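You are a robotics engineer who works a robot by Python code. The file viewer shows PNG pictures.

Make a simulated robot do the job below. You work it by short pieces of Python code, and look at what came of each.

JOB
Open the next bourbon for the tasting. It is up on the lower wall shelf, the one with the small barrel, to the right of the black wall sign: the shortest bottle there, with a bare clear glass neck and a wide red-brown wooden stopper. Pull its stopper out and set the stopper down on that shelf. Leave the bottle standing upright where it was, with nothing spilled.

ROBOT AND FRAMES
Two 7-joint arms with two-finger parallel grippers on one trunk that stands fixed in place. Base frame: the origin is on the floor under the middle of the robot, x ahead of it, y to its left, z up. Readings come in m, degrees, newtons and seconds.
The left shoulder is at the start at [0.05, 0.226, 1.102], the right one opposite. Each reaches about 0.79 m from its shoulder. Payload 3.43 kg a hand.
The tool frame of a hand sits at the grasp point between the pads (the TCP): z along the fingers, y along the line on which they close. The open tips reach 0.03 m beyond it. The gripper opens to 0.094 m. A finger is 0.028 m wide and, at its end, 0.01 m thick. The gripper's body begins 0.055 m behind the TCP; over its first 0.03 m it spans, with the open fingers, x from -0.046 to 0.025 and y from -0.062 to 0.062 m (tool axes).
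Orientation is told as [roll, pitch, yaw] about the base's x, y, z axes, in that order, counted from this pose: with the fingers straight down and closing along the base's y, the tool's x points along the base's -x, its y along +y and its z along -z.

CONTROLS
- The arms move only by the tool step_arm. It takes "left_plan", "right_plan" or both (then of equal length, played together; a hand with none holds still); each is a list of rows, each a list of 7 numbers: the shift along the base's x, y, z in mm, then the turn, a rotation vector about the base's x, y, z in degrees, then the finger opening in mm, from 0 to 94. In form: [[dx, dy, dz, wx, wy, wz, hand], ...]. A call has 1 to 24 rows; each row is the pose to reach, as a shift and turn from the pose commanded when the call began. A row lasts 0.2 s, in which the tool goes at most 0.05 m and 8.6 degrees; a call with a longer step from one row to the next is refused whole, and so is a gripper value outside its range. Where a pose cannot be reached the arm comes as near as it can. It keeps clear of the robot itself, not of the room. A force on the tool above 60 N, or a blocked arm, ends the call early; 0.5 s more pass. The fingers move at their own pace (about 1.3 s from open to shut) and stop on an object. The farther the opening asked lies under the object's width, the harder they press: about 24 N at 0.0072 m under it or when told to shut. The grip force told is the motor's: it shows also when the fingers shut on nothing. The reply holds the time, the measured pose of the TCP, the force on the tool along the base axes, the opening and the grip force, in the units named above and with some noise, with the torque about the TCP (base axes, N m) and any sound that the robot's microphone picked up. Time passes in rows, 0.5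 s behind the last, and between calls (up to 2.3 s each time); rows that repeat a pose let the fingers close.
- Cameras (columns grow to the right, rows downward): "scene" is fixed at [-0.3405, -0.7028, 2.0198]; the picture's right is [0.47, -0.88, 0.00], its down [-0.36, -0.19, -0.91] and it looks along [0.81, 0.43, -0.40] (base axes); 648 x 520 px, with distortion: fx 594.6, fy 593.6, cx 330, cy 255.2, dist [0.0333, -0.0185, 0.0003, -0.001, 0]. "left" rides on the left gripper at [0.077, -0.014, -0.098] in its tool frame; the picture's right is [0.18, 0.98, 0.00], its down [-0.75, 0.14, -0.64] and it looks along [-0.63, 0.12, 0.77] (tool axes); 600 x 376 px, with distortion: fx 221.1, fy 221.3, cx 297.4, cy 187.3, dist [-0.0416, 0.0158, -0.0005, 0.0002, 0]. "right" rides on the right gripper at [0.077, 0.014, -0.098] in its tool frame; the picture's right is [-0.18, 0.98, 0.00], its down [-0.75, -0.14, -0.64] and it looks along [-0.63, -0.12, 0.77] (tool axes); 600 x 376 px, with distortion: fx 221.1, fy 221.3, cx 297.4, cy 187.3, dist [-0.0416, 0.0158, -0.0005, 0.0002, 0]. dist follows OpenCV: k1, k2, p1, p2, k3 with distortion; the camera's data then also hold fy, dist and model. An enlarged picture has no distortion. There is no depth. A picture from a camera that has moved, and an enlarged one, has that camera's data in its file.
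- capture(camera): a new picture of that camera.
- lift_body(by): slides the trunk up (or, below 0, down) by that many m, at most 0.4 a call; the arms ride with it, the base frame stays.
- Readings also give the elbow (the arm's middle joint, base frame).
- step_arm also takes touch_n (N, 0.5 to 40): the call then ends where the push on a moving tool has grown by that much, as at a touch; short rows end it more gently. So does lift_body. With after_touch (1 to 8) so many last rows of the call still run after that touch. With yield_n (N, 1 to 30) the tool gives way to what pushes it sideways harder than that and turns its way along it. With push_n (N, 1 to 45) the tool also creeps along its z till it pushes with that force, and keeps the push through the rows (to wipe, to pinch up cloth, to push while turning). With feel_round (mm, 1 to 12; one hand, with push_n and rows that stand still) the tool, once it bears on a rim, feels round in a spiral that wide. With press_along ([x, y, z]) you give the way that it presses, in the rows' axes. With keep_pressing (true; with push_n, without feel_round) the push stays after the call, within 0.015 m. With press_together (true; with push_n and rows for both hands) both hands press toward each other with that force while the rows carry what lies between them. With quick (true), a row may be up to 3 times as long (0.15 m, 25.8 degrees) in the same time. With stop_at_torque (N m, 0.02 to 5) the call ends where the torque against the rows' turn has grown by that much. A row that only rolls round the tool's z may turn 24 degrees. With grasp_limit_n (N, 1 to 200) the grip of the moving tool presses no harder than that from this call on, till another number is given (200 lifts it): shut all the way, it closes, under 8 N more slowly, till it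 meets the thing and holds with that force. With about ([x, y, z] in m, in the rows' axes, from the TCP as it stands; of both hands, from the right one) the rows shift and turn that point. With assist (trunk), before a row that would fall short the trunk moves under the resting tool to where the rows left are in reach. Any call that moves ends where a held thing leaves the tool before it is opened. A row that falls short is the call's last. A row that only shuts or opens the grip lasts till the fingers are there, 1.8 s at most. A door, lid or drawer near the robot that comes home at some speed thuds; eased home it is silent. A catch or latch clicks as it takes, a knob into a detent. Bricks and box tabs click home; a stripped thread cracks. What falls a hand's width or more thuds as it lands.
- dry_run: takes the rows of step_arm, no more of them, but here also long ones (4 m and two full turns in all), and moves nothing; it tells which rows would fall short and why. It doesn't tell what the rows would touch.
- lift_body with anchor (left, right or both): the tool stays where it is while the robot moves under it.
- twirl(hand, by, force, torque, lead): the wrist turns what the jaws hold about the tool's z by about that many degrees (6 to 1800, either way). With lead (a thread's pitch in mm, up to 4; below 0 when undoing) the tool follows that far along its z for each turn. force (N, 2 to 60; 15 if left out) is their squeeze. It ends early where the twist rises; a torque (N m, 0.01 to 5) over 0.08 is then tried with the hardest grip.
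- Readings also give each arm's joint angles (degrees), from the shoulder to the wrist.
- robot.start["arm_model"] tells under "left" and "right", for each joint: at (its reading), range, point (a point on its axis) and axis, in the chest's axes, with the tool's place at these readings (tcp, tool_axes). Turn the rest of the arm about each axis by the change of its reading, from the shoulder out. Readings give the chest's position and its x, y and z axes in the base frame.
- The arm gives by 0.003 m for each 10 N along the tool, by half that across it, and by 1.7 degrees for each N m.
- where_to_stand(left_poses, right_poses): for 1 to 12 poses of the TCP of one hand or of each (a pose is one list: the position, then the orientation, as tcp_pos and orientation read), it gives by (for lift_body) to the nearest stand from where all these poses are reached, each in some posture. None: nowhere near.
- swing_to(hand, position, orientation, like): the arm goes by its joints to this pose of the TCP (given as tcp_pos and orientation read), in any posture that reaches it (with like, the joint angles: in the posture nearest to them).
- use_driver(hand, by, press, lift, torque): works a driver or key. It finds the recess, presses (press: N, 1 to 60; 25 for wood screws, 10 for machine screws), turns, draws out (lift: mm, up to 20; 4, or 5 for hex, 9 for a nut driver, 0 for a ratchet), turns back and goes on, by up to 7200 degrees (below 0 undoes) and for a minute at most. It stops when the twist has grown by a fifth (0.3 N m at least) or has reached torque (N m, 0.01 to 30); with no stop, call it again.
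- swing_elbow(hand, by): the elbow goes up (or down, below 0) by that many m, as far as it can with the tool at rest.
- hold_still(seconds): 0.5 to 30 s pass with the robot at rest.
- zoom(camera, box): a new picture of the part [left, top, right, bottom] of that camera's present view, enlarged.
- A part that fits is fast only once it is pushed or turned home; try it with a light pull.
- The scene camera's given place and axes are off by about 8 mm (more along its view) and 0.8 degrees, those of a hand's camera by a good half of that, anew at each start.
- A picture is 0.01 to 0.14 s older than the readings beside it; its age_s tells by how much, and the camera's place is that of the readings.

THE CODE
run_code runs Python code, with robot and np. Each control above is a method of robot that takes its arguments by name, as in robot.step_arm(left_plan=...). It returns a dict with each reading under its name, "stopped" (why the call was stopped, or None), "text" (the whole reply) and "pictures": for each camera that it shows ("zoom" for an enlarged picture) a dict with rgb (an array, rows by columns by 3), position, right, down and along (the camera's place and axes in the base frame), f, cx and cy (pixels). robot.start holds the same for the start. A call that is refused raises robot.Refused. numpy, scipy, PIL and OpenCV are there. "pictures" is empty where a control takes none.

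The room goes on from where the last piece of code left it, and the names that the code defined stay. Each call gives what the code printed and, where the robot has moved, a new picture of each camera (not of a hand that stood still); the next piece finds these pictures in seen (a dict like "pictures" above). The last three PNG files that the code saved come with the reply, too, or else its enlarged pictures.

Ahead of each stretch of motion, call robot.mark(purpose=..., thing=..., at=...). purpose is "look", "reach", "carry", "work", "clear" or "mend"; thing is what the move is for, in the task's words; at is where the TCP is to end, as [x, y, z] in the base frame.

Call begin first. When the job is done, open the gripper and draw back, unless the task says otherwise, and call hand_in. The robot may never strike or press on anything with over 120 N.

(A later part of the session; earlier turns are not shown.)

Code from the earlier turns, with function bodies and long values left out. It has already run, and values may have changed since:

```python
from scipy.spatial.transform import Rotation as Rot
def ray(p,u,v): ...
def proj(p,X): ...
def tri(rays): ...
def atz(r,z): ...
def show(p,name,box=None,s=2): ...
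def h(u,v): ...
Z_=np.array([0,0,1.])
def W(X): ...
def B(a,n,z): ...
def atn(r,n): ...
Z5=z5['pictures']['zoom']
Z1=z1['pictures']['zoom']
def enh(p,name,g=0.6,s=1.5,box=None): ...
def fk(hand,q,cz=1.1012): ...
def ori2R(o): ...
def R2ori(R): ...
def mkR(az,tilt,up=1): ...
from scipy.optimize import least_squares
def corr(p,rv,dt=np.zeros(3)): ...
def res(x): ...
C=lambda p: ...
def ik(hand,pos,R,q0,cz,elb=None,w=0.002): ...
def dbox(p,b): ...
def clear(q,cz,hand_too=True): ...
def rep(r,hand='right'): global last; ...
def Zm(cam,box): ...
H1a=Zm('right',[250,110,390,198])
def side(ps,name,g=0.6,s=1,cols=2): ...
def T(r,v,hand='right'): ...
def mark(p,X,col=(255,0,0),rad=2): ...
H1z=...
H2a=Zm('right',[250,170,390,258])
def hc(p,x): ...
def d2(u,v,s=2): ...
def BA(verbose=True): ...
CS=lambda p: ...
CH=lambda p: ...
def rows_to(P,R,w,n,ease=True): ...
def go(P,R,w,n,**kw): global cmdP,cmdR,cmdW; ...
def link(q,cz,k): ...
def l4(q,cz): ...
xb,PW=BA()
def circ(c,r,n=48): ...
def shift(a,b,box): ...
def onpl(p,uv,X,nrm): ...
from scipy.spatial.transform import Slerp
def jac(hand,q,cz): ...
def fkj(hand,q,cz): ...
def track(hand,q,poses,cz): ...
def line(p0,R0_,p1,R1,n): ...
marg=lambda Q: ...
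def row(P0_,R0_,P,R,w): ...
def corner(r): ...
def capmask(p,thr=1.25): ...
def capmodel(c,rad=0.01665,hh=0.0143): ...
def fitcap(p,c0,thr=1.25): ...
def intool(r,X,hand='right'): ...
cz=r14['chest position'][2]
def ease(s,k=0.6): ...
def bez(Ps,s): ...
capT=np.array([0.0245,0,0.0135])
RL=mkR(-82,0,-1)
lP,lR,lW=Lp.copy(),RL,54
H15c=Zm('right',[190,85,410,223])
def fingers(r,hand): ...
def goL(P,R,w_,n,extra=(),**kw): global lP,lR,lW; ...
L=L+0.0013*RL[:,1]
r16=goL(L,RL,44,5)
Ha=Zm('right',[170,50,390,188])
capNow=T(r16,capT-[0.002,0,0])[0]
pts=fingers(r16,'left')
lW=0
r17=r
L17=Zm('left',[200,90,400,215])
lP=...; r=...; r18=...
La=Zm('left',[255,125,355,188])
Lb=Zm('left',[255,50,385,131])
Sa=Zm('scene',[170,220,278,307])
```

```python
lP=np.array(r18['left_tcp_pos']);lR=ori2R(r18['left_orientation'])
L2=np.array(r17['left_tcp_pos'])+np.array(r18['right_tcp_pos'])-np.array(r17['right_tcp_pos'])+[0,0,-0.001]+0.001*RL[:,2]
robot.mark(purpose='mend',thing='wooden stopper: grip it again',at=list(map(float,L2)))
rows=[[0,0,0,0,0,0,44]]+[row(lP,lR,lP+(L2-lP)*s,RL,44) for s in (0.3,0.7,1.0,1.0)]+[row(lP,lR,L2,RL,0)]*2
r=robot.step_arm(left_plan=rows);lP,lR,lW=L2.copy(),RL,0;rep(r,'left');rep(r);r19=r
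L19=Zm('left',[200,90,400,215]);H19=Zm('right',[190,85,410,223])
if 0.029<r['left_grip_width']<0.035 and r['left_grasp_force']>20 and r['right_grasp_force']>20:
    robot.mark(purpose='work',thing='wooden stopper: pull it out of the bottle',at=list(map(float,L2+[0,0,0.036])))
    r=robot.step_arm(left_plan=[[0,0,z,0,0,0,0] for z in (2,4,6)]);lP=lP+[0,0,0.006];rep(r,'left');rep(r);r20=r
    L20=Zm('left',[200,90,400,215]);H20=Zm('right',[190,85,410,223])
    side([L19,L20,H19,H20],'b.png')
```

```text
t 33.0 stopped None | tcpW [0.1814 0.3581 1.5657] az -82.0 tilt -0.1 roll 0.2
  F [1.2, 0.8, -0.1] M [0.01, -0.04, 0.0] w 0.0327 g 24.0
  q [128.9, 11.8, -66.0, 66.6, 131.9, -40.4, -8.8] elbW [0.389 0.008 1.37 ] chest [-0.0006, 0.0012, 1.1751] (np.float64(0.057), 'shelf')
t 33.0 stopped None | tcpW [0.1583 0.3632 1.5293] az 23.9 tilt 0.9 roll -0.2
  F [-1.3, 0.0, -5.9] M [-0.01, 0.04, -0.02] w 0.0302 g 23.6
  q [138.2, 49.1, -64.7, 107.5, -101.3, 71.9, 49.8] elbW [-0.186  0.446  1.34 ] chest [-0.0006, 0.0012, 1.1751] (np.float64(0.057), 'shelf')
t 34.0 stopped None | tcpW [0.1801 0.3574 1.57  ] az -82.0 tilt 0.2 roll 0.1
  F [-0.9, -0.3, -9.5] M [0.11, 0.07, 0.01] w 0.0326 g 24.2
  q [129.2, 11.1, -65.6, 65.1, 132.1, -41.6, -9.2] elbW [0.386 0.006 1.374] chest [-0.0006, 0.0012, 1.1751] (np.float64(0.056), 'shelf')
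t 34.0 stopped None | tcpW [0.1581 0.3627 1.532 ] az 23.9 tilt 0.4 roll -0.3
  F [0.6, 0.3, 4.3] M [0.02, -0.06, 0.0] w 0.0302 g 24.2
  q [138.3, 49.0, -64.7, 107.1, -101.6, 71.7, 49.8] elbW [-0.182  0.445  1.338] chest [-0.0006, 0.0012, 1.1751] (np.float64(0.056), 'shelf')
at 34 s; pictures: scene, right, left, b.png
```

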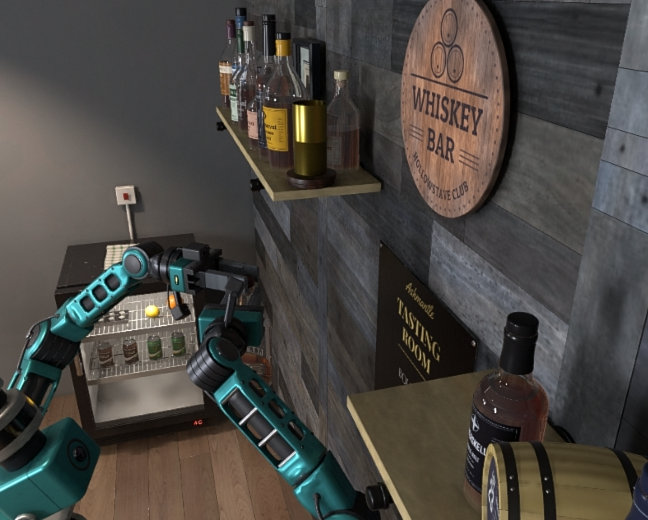

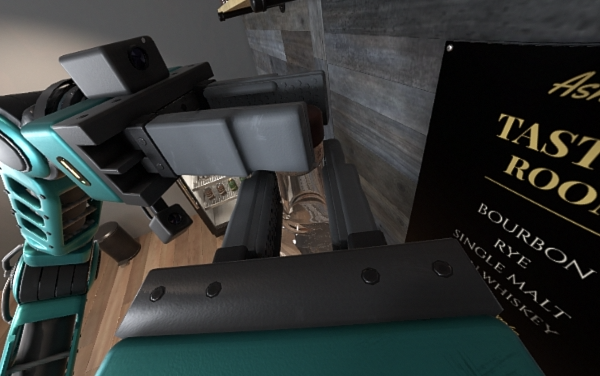

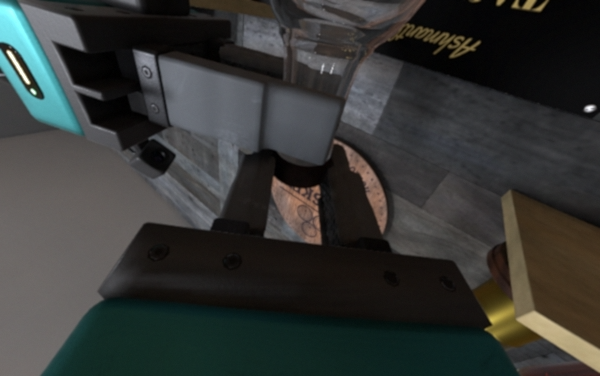

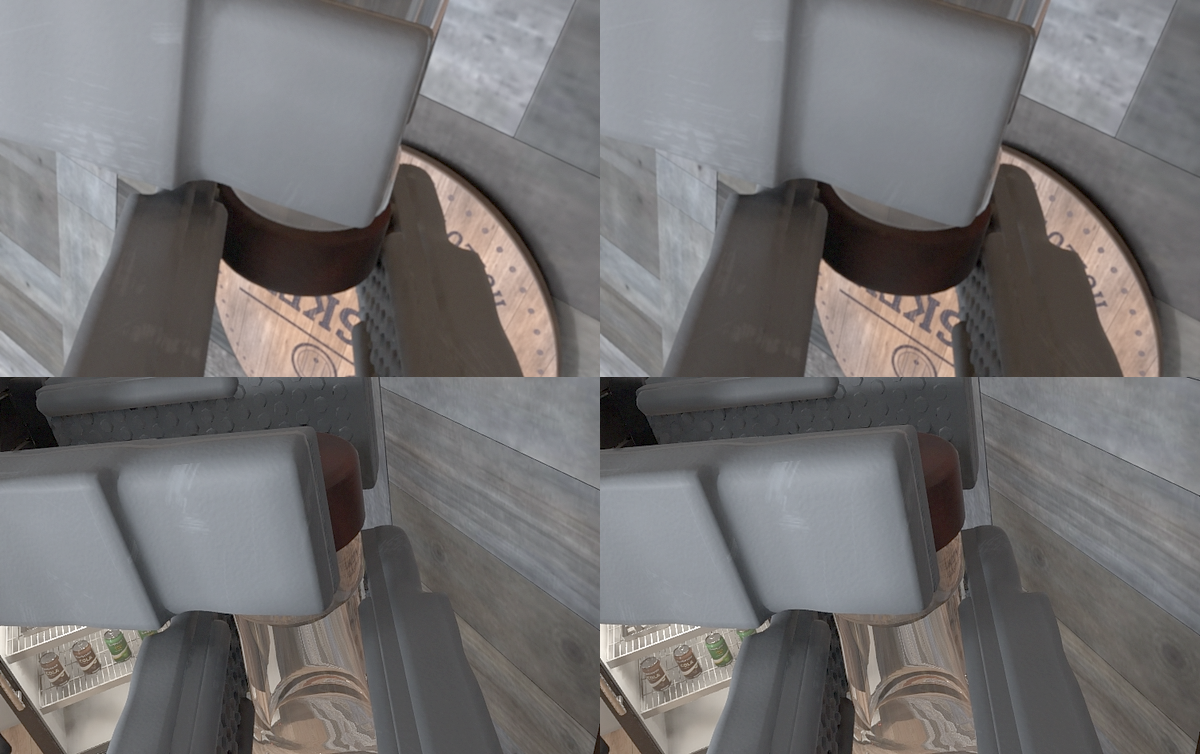

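```python
S20=Zm('scene',[200,310,308,397]);L20w=Zm('left',[230,0,450,138])
ab=[float(v) for v in 0.0142*lR[:,2]]
rows=[[0,0,3*s,0,0,-12*s,0] for s in np.linspace(0,1,6)[1:]]
r=robot.step_arm(left_plan=[[float(v) for v in q] for q in rows],about=ab);rep(r,'left');rep(r);r21=r
axp=lP+np.array(ab)+[0,0,0.003];lR=mkR(-94,0,-1);lP=axp-0.0142*lR[:,2]
L21=Zm('left',[200,90,400,215]);H21=Zm('right',[190,85,410,223]);S21=Zm('scene',[200,310,308,397])
side([L20,L21,H20,H21],'b.png');side([S20,S21],'a.png')
```

```text
t 35.5 stopped None | tcpW [0.1831 0.3606 1.5719] az -94.1 tilt 0.6 roll -0.1
  F [-3.5, -1.4, -15.1] M [0.18, 0.12, 0.02] w 0.0326 g 23.9
  q [124.2, 4.2, -55.5, 52.5, 139.0, -54.8, -23.9] elbW [0.372 0.045 1.357] chest [-0.0006, 0.0012, 1.1751] (np.float64(0.056), 'shelf')
t 35.5 stopped None | tcpW [0.1578 0.3635 1.5334] az 23.6 tilt 0.0 roll -0.3
  F [4.4, 0.7, 8.7] M [0.04, -0.09, -0.08] w 0.0302 g 23.6
  q [138.4, 48.9, -64.7, 107.1, -102.2, 71.7, 50.0] elbW [-0.182  0.445  1.338] chest [-0.0006, 0.0012, 1.1751] (np.float64(0.056), 'shelf')
at 35 s; pictures: scene, right, left, b.png, a.png
```

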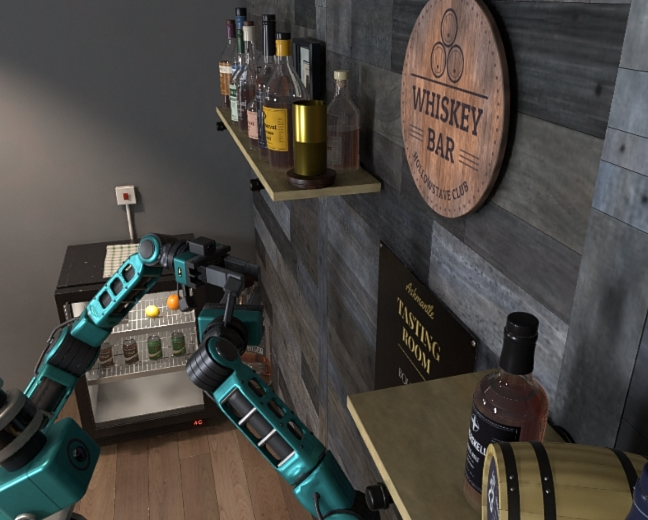

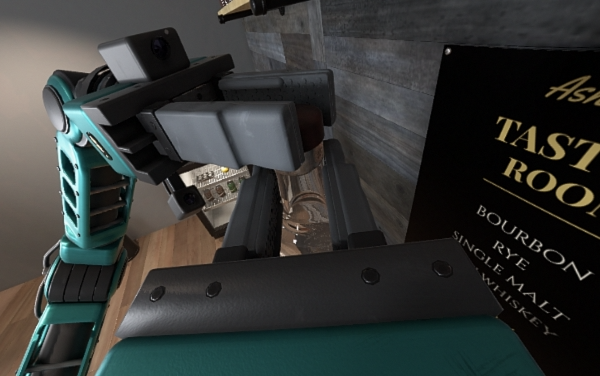

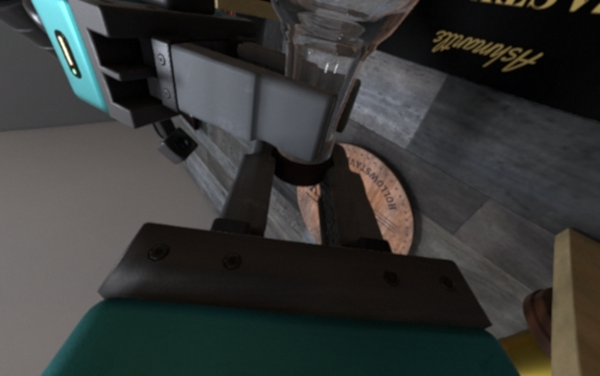

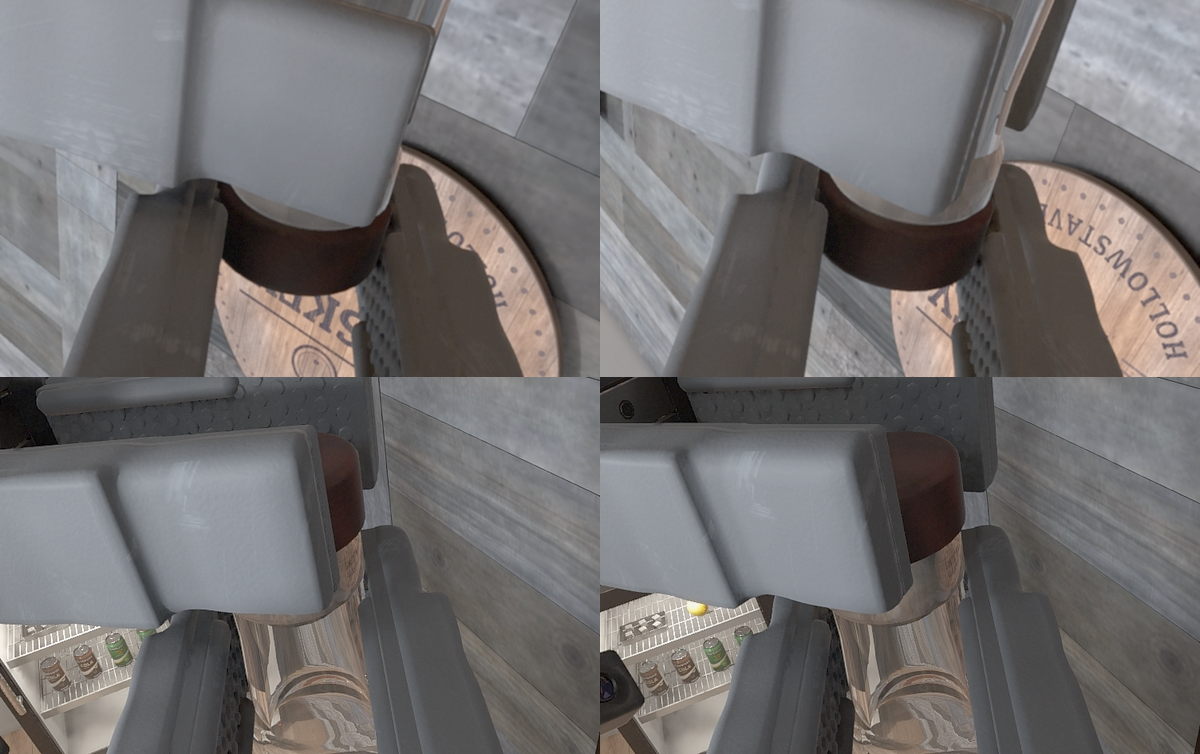

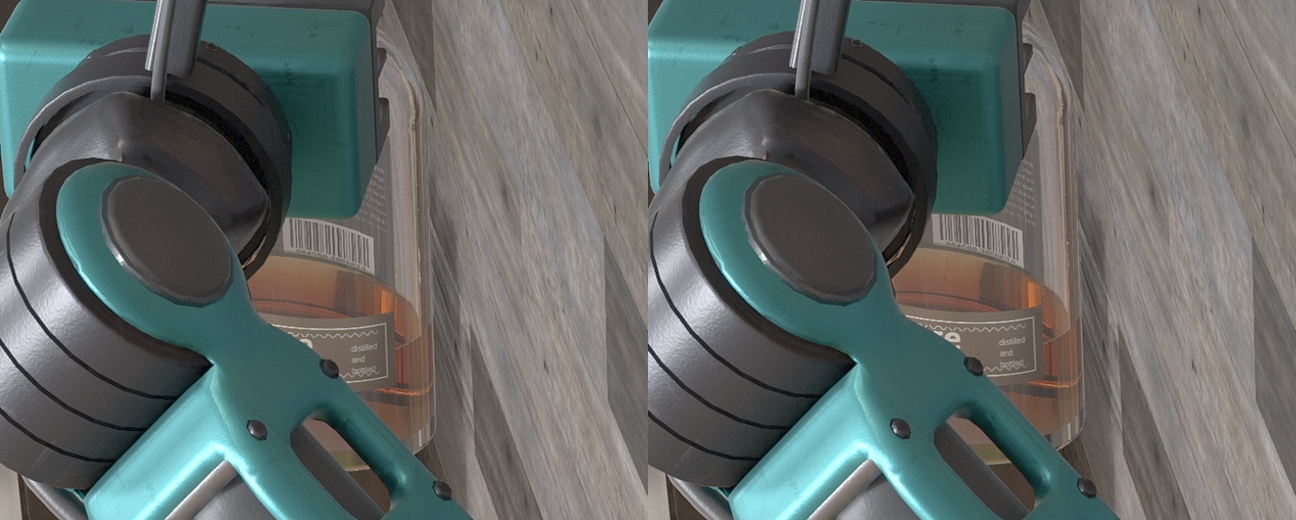

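```python
dd=np.array([-1.5,-0.5,6.0])
r=robot.step_arm(left_plan=[[*map(float,dd*s),0,0,0,0] for s in (0.33,0.67,1)]);lP=lP+dd/1000;rep(r,'left');rep(r);r22=r;print(r['text'][-200:])
L22=Zm('left',[200,90,400,215]);H22=Zm('right',[190,85,410,223])
side([L21,L22,H21,H22],'b.png')
```

```text
t 36.4 stopped None | tcpW [0.1802 0.3602 1.5775] az -94.1 tilt 1.1 roll -0.0
  F [-3.1, -0.6, -19.0] M [0.31, 0.09, 0.01] w 0.0326 g 24.0
  q [125.0, 3.4, -55.2, 50.6, 139.1, -56.1, -24.2] elbW [0.368 0.049 1.36 ] chest [-0.0006, 0.0012, 1.1751] (np.float64(0.055), 'shelf')
t 36.4 stopped None | tcpW [0.1566 0.3632 1.5361] az 23.9 tilt -0.3 roll -0.3
  F [2.1, 0.5, 12.8] M [0.03, -0.14, -0.03] w 0.0302 g 23.8
  q [138.4, 48.9, -64.6, 106.9, -102.1, 71.4, 49.8] elbW [-0.182  0.445  1.338] chest [-0.0006, 0.0012, 1.1751] (np.float64(0.055), 'shelf')
t the tool's z of: [150.0, -200.0]
trunk travel left (down, up): [-0.202, 0.064]
chest position: [-0.0006, 0.0012, 1.1751]
chest axes: [[1.0, 0.0, -0.0003], [0.0, 1.0, 0.0002], [0.0003, -0.0002, 1.0]]
at 36 s; pictures: scene, right, left, b.png
```

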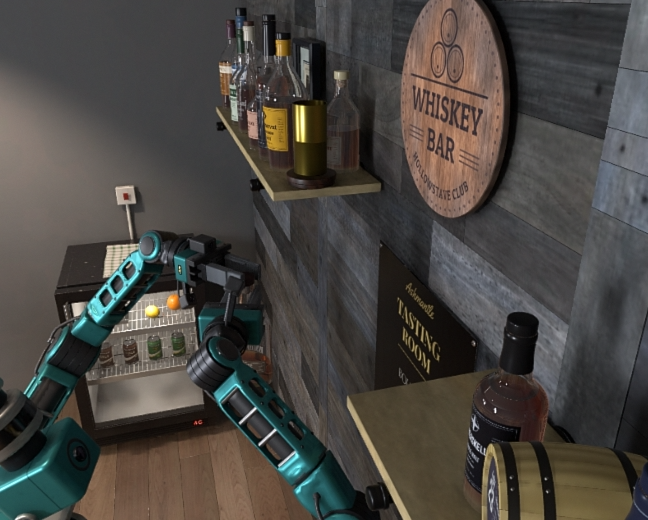

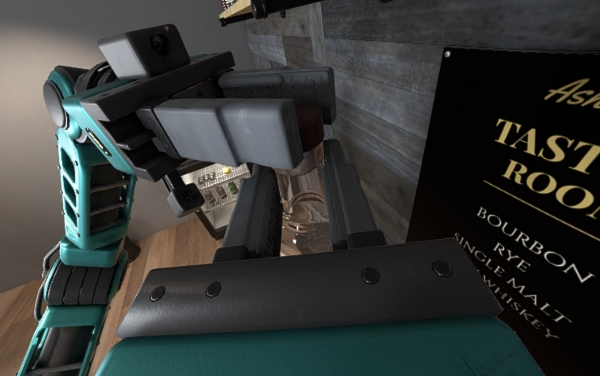

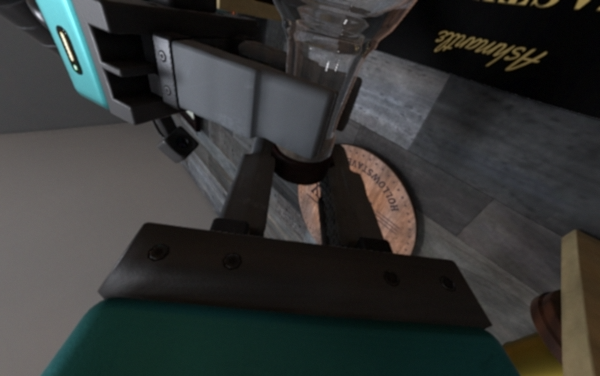

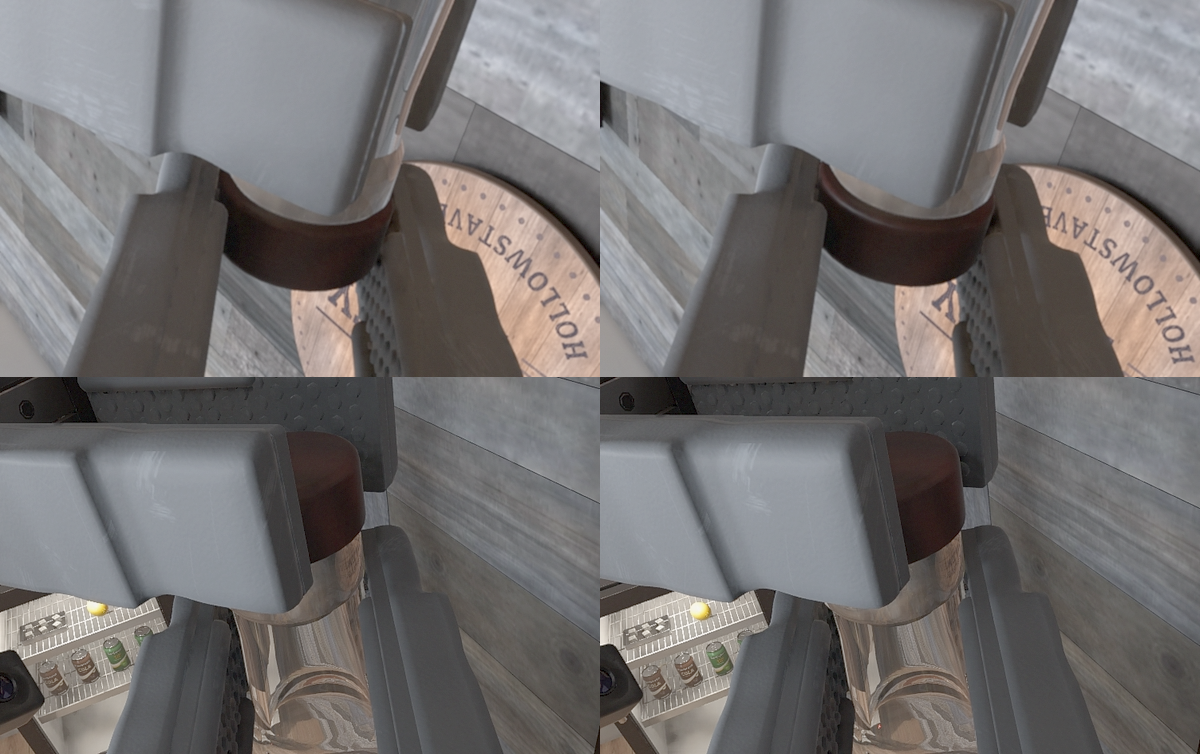

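```python
ab=0.0142*lR[:,2]+np.array([0,0,-0.014])
def rvec(yaw,roll): return np.degrees((Rot.from_rotvec([0,0,np.radians(yaw)])*Rot.from_rotvec(lR[:,2]*np.radians(roll))).as_rotvec())
seq=[(0.3,7,0),(0.6,14,0),(0.9,19,0),(1.2,15,2.5),(1.5,12,4),(1.8,12,1),(2.1,12,-2.5),(2.4,12,-4),(2.7,12,-2),(3,12,0)]
rows=[[0,0,float(z),*map(float,rvec(y,ro)),0] for z,y,ro in seq]
robot.mark(purpose='work',thing='wooden stopper: twist and rock it loose',at=list(map(float,lP+[0,0,0.003])))
r=robot.step_arm(left_plan=rows,about=list(map(float,ab)));rep(r,'left');rep(r);r23=r;print(r['text'][-200:])
axp=lP+0.0142*lR[:,2]+[0,0,0.003];lR=mkR(-82,0,-1);lP=axp-0.0142*lR[:,2]
L23=Zm('left',[200,90,400,215]);H23=Zm('right',[190,85,410,223]);S23=Zm('scene',[200,310,308,397])
side([L20,L23,H20,H23],'b.png');side([S21,S23],'a.png')
```

```text
t 38.8 stopped None | tcpW [0.1797 0.3567 1.5831] az -81.8 tilt 0.4 roll -0.3
  F [-1.3, -0.6, -11.9] M [0.18, 0.17, 0.06] w 0.0325 g 24.4
  q [130.0, 9.2, -63.5, 61.2, 130.9, -44.3, -8.7] elbW [0.377 0.014 1.379] chest [-0.0006, 0.0013, 1.1748] (np.float64(0.056), 'shelf')
t 38.8 stopped None | tcpW [0.1568 0.3619 1.5352] az 23.9 tilt 0.0 roll -0.2
  F [0.5, 0.6, 5.8] M [0.02, -0.19, -0.03] w 0.0302 g 24.3
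  q [138.4, 49.0, -64.6, 107.3, -102.0, 71.6, 49.9] elbW [-0.182  0.445  1.338] chest [-0.0006, 0.0013, 1.1748] (np.float64(0.056), 'shelf')
rn about the tool's z of: [170.0, -190.0]
trunk travel left (down, up): [-0.202, 0.064]
chest position: [-0.0006, 0.0013, 1.1748]
chest axes: [[1.0, 0.0, -0.0003], [0.0, 1.0, 0.0], [0.0003, 0.0, 1.0]]
at 39 s; pictures: scene, right, left, b.png, a.png
```

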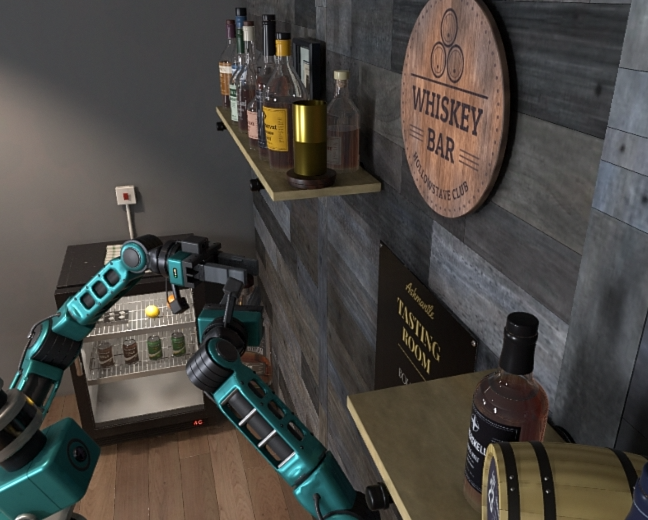

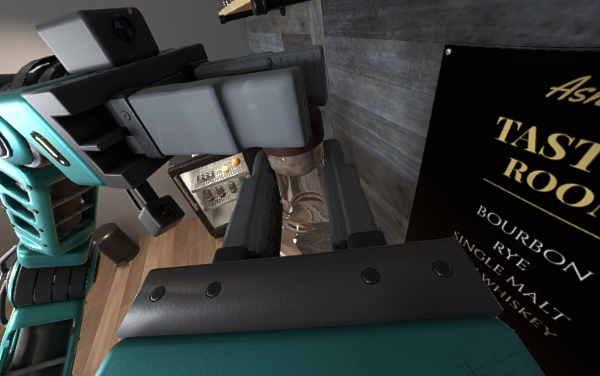

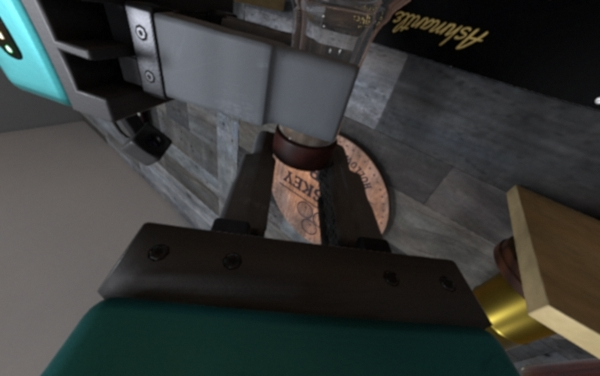

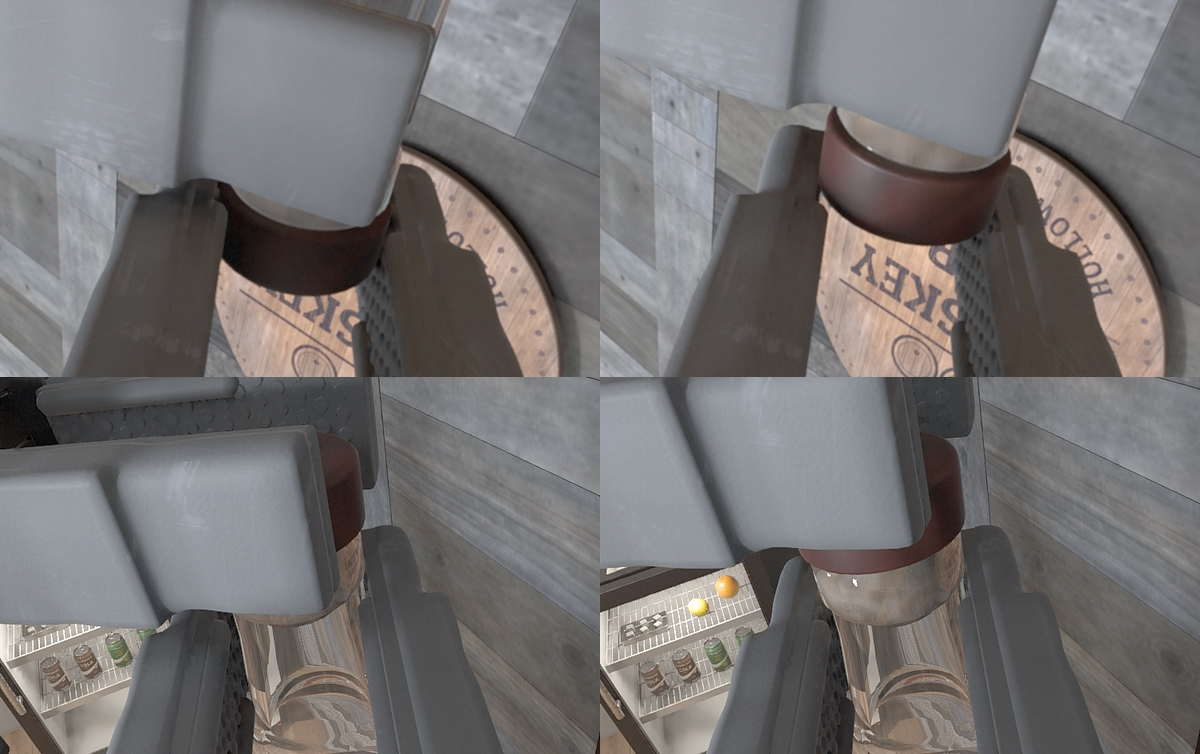

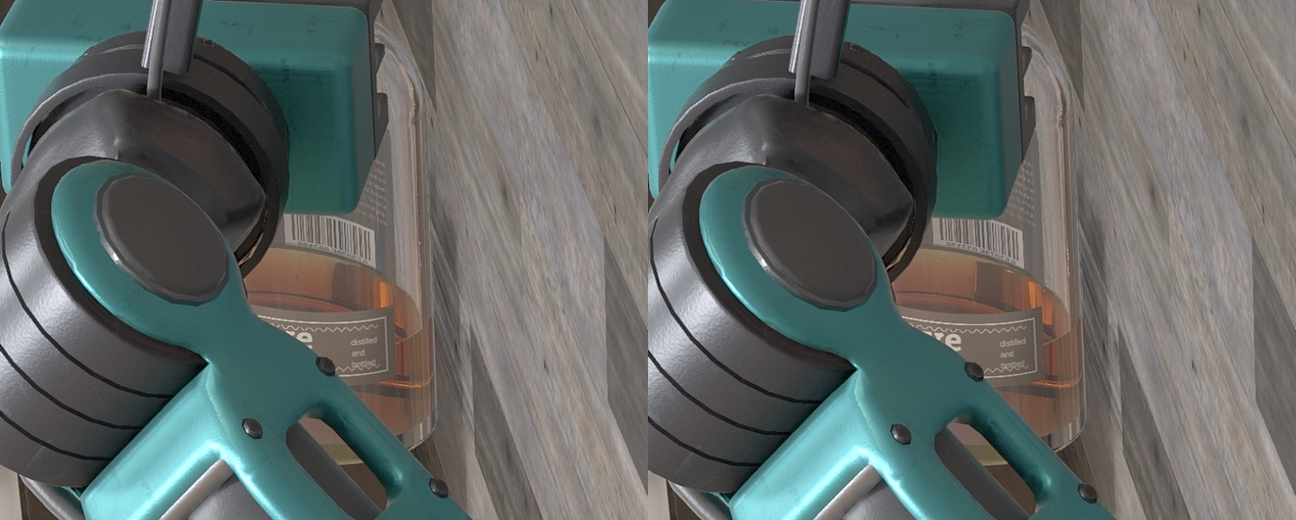

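```python
c0=PW['capb'][:2]*0.5+PW['capt'][:2]*0.5
def rel(X): return ((W(X)-W([*c0,0]))[:2]*1000).round(1)
print('label top H1a',[tuple(rel(atz(ray(CH(H1a),*d2(*q)),1.5774))) for q in [(233,242),(290,268),(400,286),(500,283),(600,268),(680,247),(738,224)]])
print('label bot H1a',[tuple(rel(atz(ray(CH(H1a),*d2(*q)),1.5516))) for q in [(268,375),(330,405),(420,421),(520,421),(620,407),(700,385),(748,363)]])
print('label top H2a',[tuple(rel(atz(ray(CH(H2a),*d2(*q)),1.5774))) for q in [(353,203),(420,236),(520,256),(620,252),(700,234),(763,207)]])
print('base H1a',[tuple(rel(atz(ray(CH(H1a),*d2(*q)),1.5205))) for q in [(302,492),(360,531),(470,553),(600,549),(700,524),(770,485),(790,452)]])
enh(H1z[1],'a.png',s=3,box=(170,100,450,376));enh(Z1,'b.png',s=3,box=(200,30,400,320));enh(L20w,'c.png',s=2)
```

```text
label top H1a [(np.float64(41.5), np.float64(2.7)), (np.float64(32.7), np.float64(-10.8)), (np.float64(16.1), np.float64(-24.7)), (np.float64(1.2), np.float64(-30.7)), (np.float64(-14.1), np.float64(-33.0)), (np.float64(-26.8), np.float64(-32.1)), (np.float64(-36.6), np.float64(-29.1))]
label bot H1a [(np.float64(41.5), np.float64(1.8)), (np.float64(31.6), np.float64(-12.5)), (np.float64(17.4), np.float64(-23.5)), (np.float64(1.6), np.float64(-30.1)), (np.float64(-14.5), np.float64(-32.5)), (np.float64(-28.0), np.float64(-31.4)), (np.float64(-36.8), np.float64(-28.1))]
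label top H2a [(np.float64(44.2), np.float64(0.2)), (np.float64(32.1), np.float64(-13.8)), (np.float64(13.9), np.float64(-25.4)), (np.float64(-4.8), np.float64(-30.2)), (np.float64(-20.5), np.float64(-30.0)), (np.float64(-33.7), np.float64(-26.4))]
base H1a [(np.float64(41.5), np.float64(9.8)), (np.float64(32.0), np.float64(-6.7)), (np.float64(13.5), np.float64(-20.6)), (np.float64(-8.6), np.float64(-27.6)), (np.float64(-26.6), np.float64(-26.9)), (np.float64(-40.9), np.float64(-20.2)), (np.float64(-46.9), np.float64(-11.9))]
at 39 s; pictures: a.png, b.png, c.png
```

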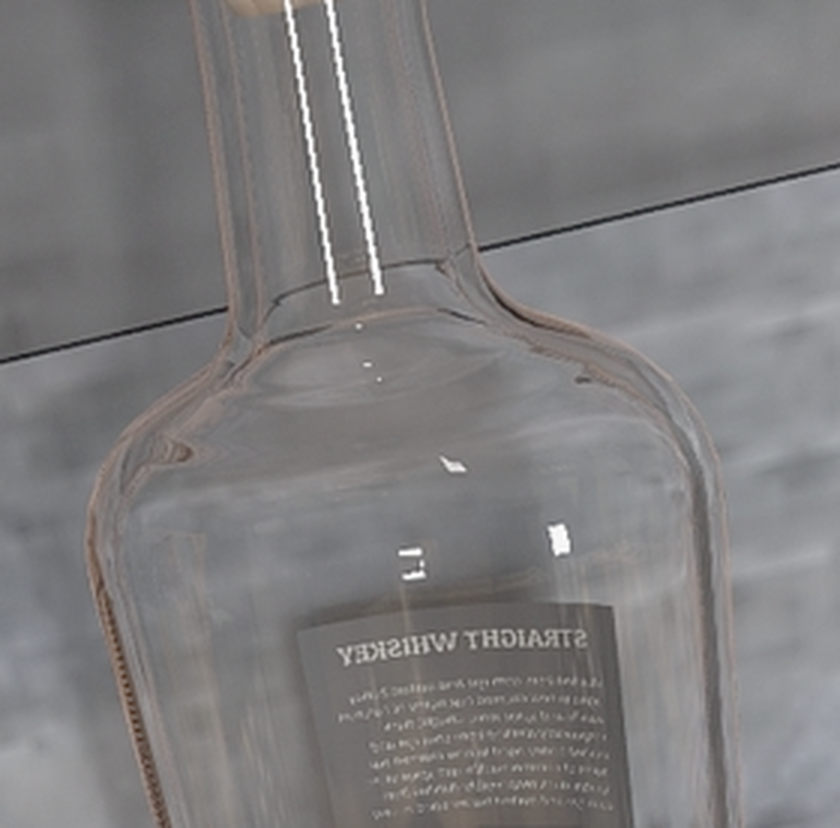

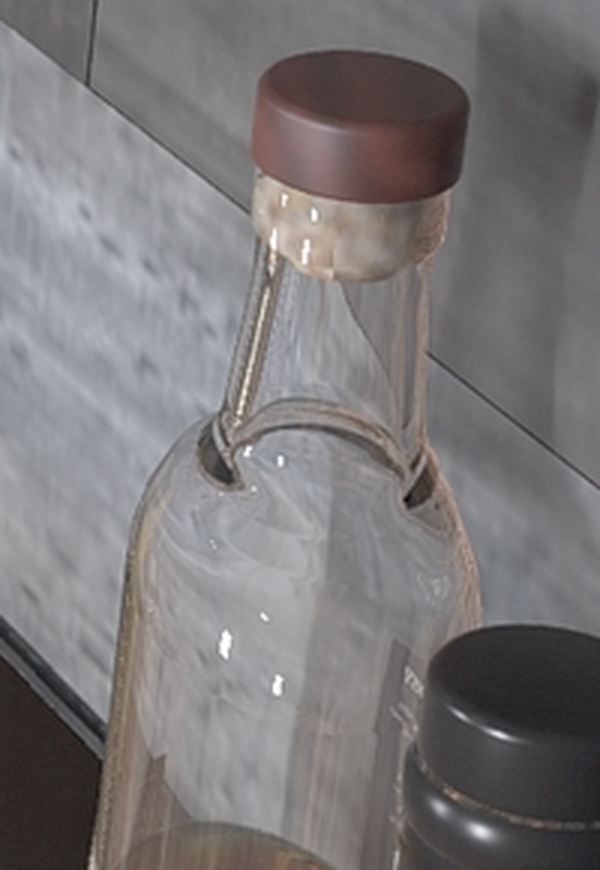

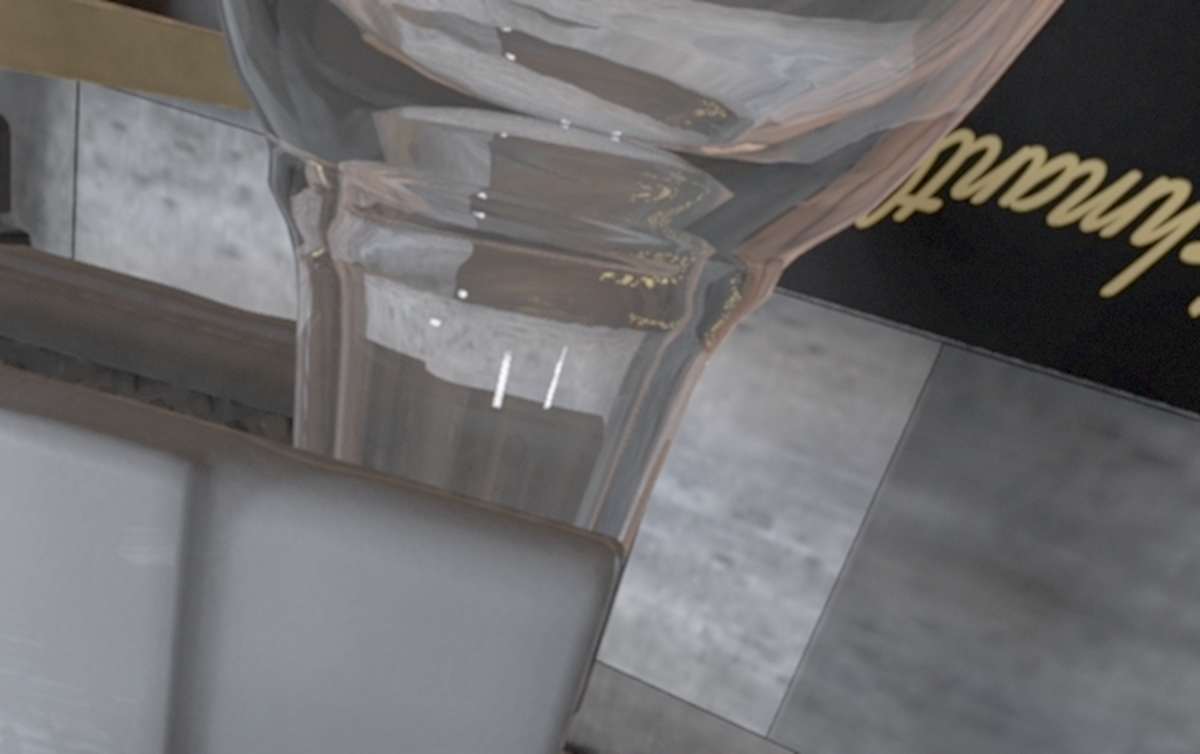

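```python
lab=[rel(atz(ray(CH(H1a),*d2(*q)),1.5774)) for q in [(290,268),(400,286),(500,283),(600,268),(680,247),(738,224)]]+[rel(atz(ray(CH(H2a),*d2(*q)),1.5774)) for q in [(353,203),(420,236),(520,256),(620,252),(700,234),(763,207)]]
lab=np.array(lab)/1000
cw=W([*c0,0])[:2]
def tang(p,uv):
    o,d=ray(p,*uv);o=W(o)[:2]-cw;d=W(d)[:2];d/=np.linalg.norm(d);nn=np.array([-d[1],d[0]]);return nn,abs(o@nn)
tg=[tang(CH(H1a),d2(168,5)),tang(CH(H1a),d2(782,280)),tang(CH(H2a),d2(292,5)),tang(CH(H2a),d2(796,200)),tang(CS(Z5),(204,130)),tang(CS(Z1),(200+482/3,30+615/3))]
def fe(x):
    a,b,ps=x;u=np.array([np.cos(ps),np.sin(ps)]);v=np.array([-u[1],u[0]])
    return np.concatenate([(np.hypot(lab@u/a,lab@v/b)-1)*0.033,[2*(np.hypot(a*(nn@u),b*(nn@v))-s) for nn,s in tg]])*1000
s=least_squares(fe,[0.048,0.028,0.35]);print(s.x,np.degrees(s.x[2]),s.fun.round(1));EA,EB,ps=s.x
PROF=[(0.001,1),(0.04,1),(0.08,1),(0.105,1),(0.114,0.98),(0.121,0.89),(0.127,0.74),(0.132,0.53),(0.136,0.3),(0.139,0.13),(0.143,0.03),(0.147,0)]
def bottle(base,az,Rt=np.eye(3),n=72):
    u=np.array([np.cos(np.radians(az)),np.sin(np.radians(az)),0]);v=np.cross(Z_,u);t=np.linspace(0,2*np.pi,n,endpoint=False)[:,None];r0=0.0166
    rings=[(z,r0+(EA-r0)*k,r0+(EB-r0)*k) for z,k in PROF]+[(0.164,0.0152,0.0152),(0.181,0.014,0.014)]
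    return np.vstack([a*np.cos(t)*u+b*np.sin(t)*v+z*Z_ for z,a,b in rings])@Rt.T+base
az0=45-np.degrees(ps);B0=bottle(np.array([*c0,1.5195]),az0)
enh(mark(CH(H1z[1]),B0,rad=0),'a.png',s=3,box=(170,100,450,376));enh(mark(CS(Z1),B0,rad=0),'b.png',s=3,box=(200,30,400,320))
capT2=np.array([0.0228,0.0003,0.0135])
Bn=bottle(T(r23,capT2)[0]-[0,0,0.195],az0+76)
L23w=Zm('left',[230,0,450,138])
a=np.asarray(mark(CS(S23),Bn,rad=1)['rgb']);b=np.asarray(mark(L23w,Bn,rad=1)['rgb'])
enh({'rgb':np.hstack([a,np.vstack([b,np.zeros((520-376,600,3))])])},'c.png',s=1)
```

```text
[0.04713766 0.02885689 0.40291812] 23.085507566432426 [-1.3  0.4  0.7  0.7  1.   1.6  1.6  0.5  0.  -1.3 -2.  -1.4  5.2 -3.9
 -3.6  2.8  0.5 -0.7]
Traceback (most recent call last):
  File "code47", line 23, in <module>
    enh({'rgb':np.hstack([a,np.vstack([b,np.zeros((520-376,600,3))])])},'c.png',s=1)
               ~~~~~~~~~^^^^^^^^^^^^^^^^^^^^^^^^^^^^^^^^^^^^^^^^^^^^^^
ValueError: all the input array dimensions except for the concatenation axis must match exactly, but along dimension 0, the array at index 0 has size 520 and the array at index 1 has size 521
at 39 s; pictures: a.png, b.png
```

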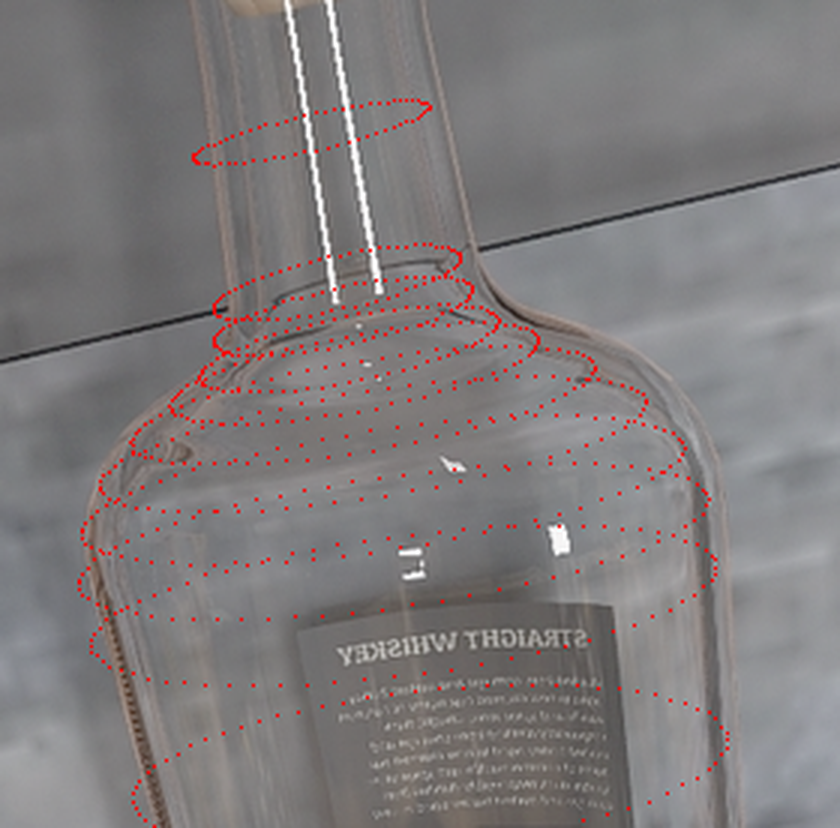

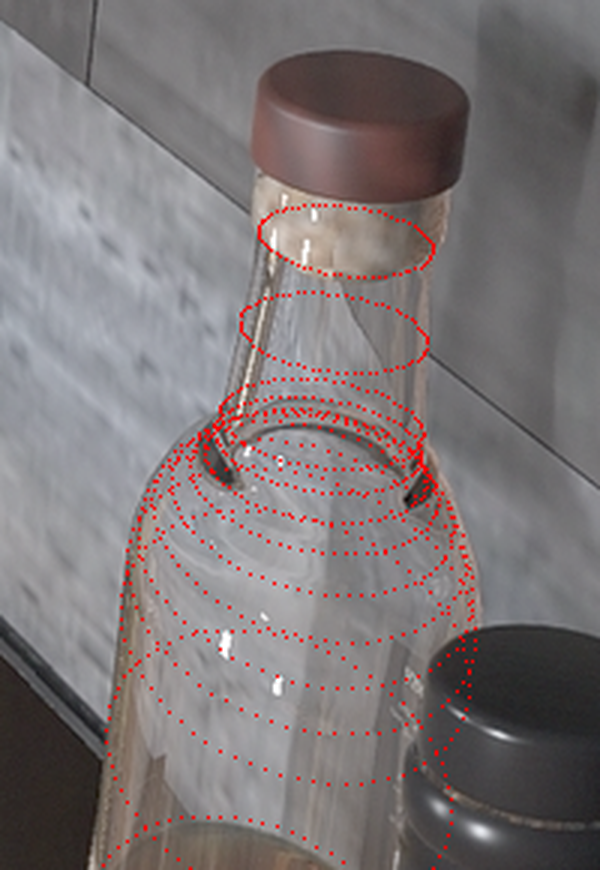

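```python
PROF=[(0.001,1),(0.02,1),(0.04,1),(0.06,1),(0.08,1),(0.095,1),(0.107,1),(0.1165,0.98),(0.120,0.945),(0.1235,0.89),(0.1265,0.825),(0.1295,0.74),(0.134,0.53),(0.1375,0.3),(0.140,0.13),(0.143,0.03),(0.147,0)]
def handboxes(w):
    b={'housing':([-0.025,-0.052,-0.112],[0.025,0.052,-0.055]),'box':([-0.046,-0.02,-0.095],[-0.025,0.02,-0.059]),'cam':([0.06,-0.035,-0.13],[0.105,0.035,-0.085]),'wrist':([-0.038,-0.038,-0.23],[0.038,0.038,-0.112])}
    for s in (1,-1):
        ys=sorted([s*w/2,s*(w/2+0.011)]);b['tip%d'%s]=([-0.014,ys[0],0],[0.014,ys[1],0.03])
        ys=sorted([s*w/2,s*(w/2+0.015)]);b['fin%d'%s]=([-0.015,ys[0],-0.055],[0.015,ys[1],0.002])
    return b
def boxpts(b):
    g=[np.linspace(lo,hi,max(2,int((hi-lo)/0.004)+1)) for lo,hi in zip(*b)];return np.stack(np.meshgrid(*g),-1).reshape(-1,3)
def handpts(P,R,w): return np.vstack([boxpts(b) for b in handboxes(w).values()])@R.T+P
def gap(P,R,w,pts):
    Q=(pts-P)@R
    return sorted((round(float(np.linalg.norm(np.maximum(0,np.maximum(np.array(lo)-Q,Q-np.array(hi))),axis=1).min()),4),k) for k,(lo,hi) in handboxes(w).items())
rP0=np.array(r19['right_tcp_pos']);rR0=ori2R(r19['right_orientation'])
base=T(r19,capT2)[0]-[0,0,0.195];BP=bottle(base,az0+76);RP=handpts(rP0,rR0,0.0302)
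RB=mkR(-82,45,-1);ur=-RL[:,2]
def rz(r_,z_): return base+ur*r_+Z_*z_
LBp=rz(0.0415,0.127)+0.021*RB[:,0]+0.057*RB[:,2];print('final r,z',(LBp-base)@ur,(LBp-base)[2])
print(gap(LBp,RB,0.08,BP)[:4],gap(LBp,RB,0.08,RP)[:3])
Lpre=LBp+0.03*ur+[0,0,0.008]
P_=lP+[0,0,-0.007];n=14
ctrl=[P_,rz(0.12,0.225),rz(0.125,0.10),Lpre]
lposes=[(bez(ctrl,ease(i/n)),mkR(-82,45*ease(max(0,(i-2)/(n-2)),0.8),-1)) for i in range(1,n+1)]
ws=[min(84,48+3*(i+1)) for i in range(n)]
QL=track('left',r23['left_joint angles'],lposes+[(LBp,RB)],cz)
for (p,R),w_,q in zip(lposes,ws,QL): print(round((p-base)@ur,3),round((p-base)[2],3),gap(p,R,w_/1000,BP)[0],gap(p,R,w_/1000,RP)[0],q.round(0))
print(QL[-1].round(0))
lp=[row(lP,lR,P_,lR,0),row(lP,lR,P_,lR,48)]+[row(lP,lR,p,R,w_) for (p,R),w_ in zip(lposes,ws)]
print(robot.dry_run(left_plan=lp+[row(lP,lR,LBp,RB,80),row(lP,lR,LBp,RB,57)])['text'])
enh(mark(CS(S20),bottle(T(r20,capT2)[0]-[0,0,0.195],az0+76),rad=1),'a.png',s=1.5)
```

```text
final r,z 0.016044155877284277 0.0718456710674491
[(0.0, 'housing'), (0.002, 'box'), (0.0111, 'tip-1'), (0.0111, 'tip1')] [(0.0052, 'box'), (0.0262, 'housing'), (0.0385, 'wrist')]
0.026 0.222 (0.0295, 'tip-1') (0.0196, 'fin-1') [129.  12. -63.  65. 131. -44.  -8.]
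0.041 0.22 (0.0293, 'tip-1') (0.0184, 'tip-1') [129.  14. -63.  67. 131. -44.  -8.]
0.057 0.215 (0.032, 'tip-1') (0.0133, 'tip-1') [128.  17. -63.  69. 132. -46.  -7.]
0.072 0.206 (0.0398, 'tip-1') (0.0197, 'tip-1') [128.  19. -63.  71. 132. -49.  -7.]
0.085 0.194 (0.0505, 'tip-1') (0.0316, 'tip-1') [128.  21. -63.  72. 133. -53.  -7.]
0.095 0.178 (0.0485, 'tip-1') (0.0386, 'tip-1') [129.  23. -64.  73. 133. -57.  -7.]
0.099 0.16 (0.0442, 'tip-1') (0.0431, 'tip-1') [129.  23. -65.  74. 134. -62.  -7.]
0.1 0.141 (0.0401, 'tip-1') (0.0459, 'tip-1') [130.  23. -67.  74. 134. -66.  -7.]
0.095 0.123 (0.0324, 'tip-1') (0.0521, 'tip-1') [130.  22. -68.  74. 134. -69.  -7.]
0.087 0.108 (0.0277, 'tip1') (0.0589, 'tip-1') [131.  20. -70.  72. 133. -73.  -8.]
0.077 0.096 (0.0237, 'tip1') (0.0599, 'fin-1') [132.  17. -71.  70. 133. -76.  -8.]
0.065 0.088 (0.0195, 'tip-1') (0.0501, 'box') [133.  14. -73.  67. 133. -78.  -8.]
0.055 0.083 (0.0177, 'tip1') (0.0358, 'box') [133.  11. -74.  64. 133. -81.  -9.]
0.046 0.08 (0.0157, 'tip1') (0.0257, 'box') [134.   9. -74.  61. 133. -82.  -9.]
[134.   4. -75.  58. 132. -80.  -9.]
every row is in reach
at 39 s; pictures: scene, a.png
```

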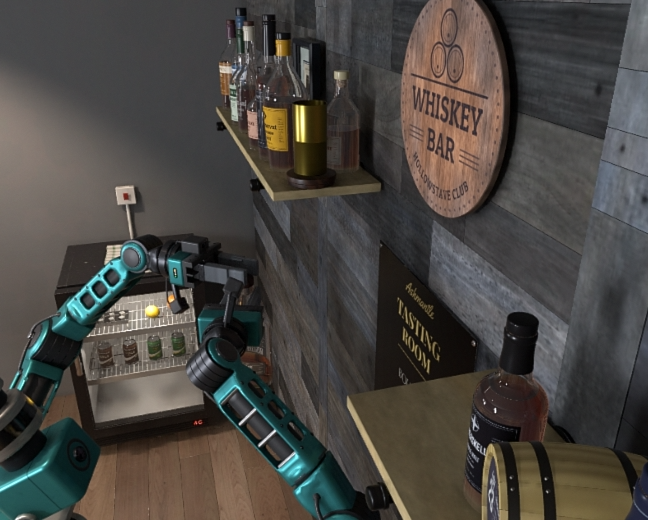

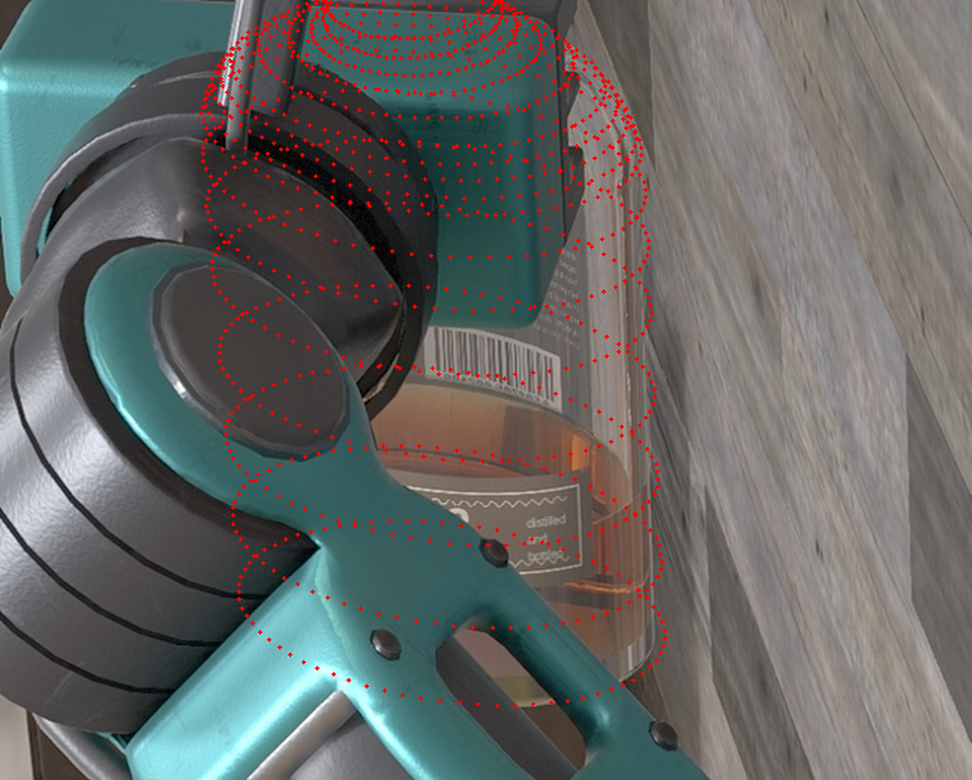

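```python
robot.mark(purpose='mend',thing='body of the bourbon bottle: hold it down at its shoulder',at=list(map(float,LBp)))
r=robot.step_arm(left_plan=lp);lP,lR,lW=Lpre.copy(),RB,84;rep(r,'left');rep(r);r24=r
base=T(r24,capT2)[0]-[0,0,0.195];BP=bottle(base,az0+76)
L24=Zm('left',[130,50,470,263]);S24=Zm('scene',[150,270,300,390]);H24=Zm('right',[120,85,420,273])
enh(mark(mark(L24,BP,rad=0),fingers(r24,'left'),col=(0,255,0),rad=1),'a.png',s=2);enh(S24,'b.png',s=1.5);enh(H24,'c.png',s=2)
```

```text
t 42.7 stopped None | tcpW [0.1969 0.3323 1.435 ] az -81.8 tilt 45.1 roll 0.4
  F [0.0, -0.3, -0.4] M [-0.01, 0.04, 0.01] w 0.0844 g 0.0
  q [133.7, 8.6, -73.7, 61.8, 132.0, -81.7, -9.0] elbW [0.364 0.008 1.391] chest [0.0005, -0.0006, 1.1754] (np.float64(0.056), 'shelf')
t 42.7 stopped None | tcpW [0.1576 0.3628 1.5289] az 24.0 tilt 1.0 roll -0.2
  F [-0.3, 0.6, -6.1] M [-0.04, 0.09, 0.0] w 0.0302 g 23.9
  q [138.2, 49.2, -64.7, 107.6, -101.3, 71.9, 49.9] elbW [-0.182  0.446  1.34 ] chest [0.0005, -0.0006, 1.1754] (np.float64(0.056), 'shelf')
at 43 s; pictures: scene, right, left, a.png, b.png, c.png
```

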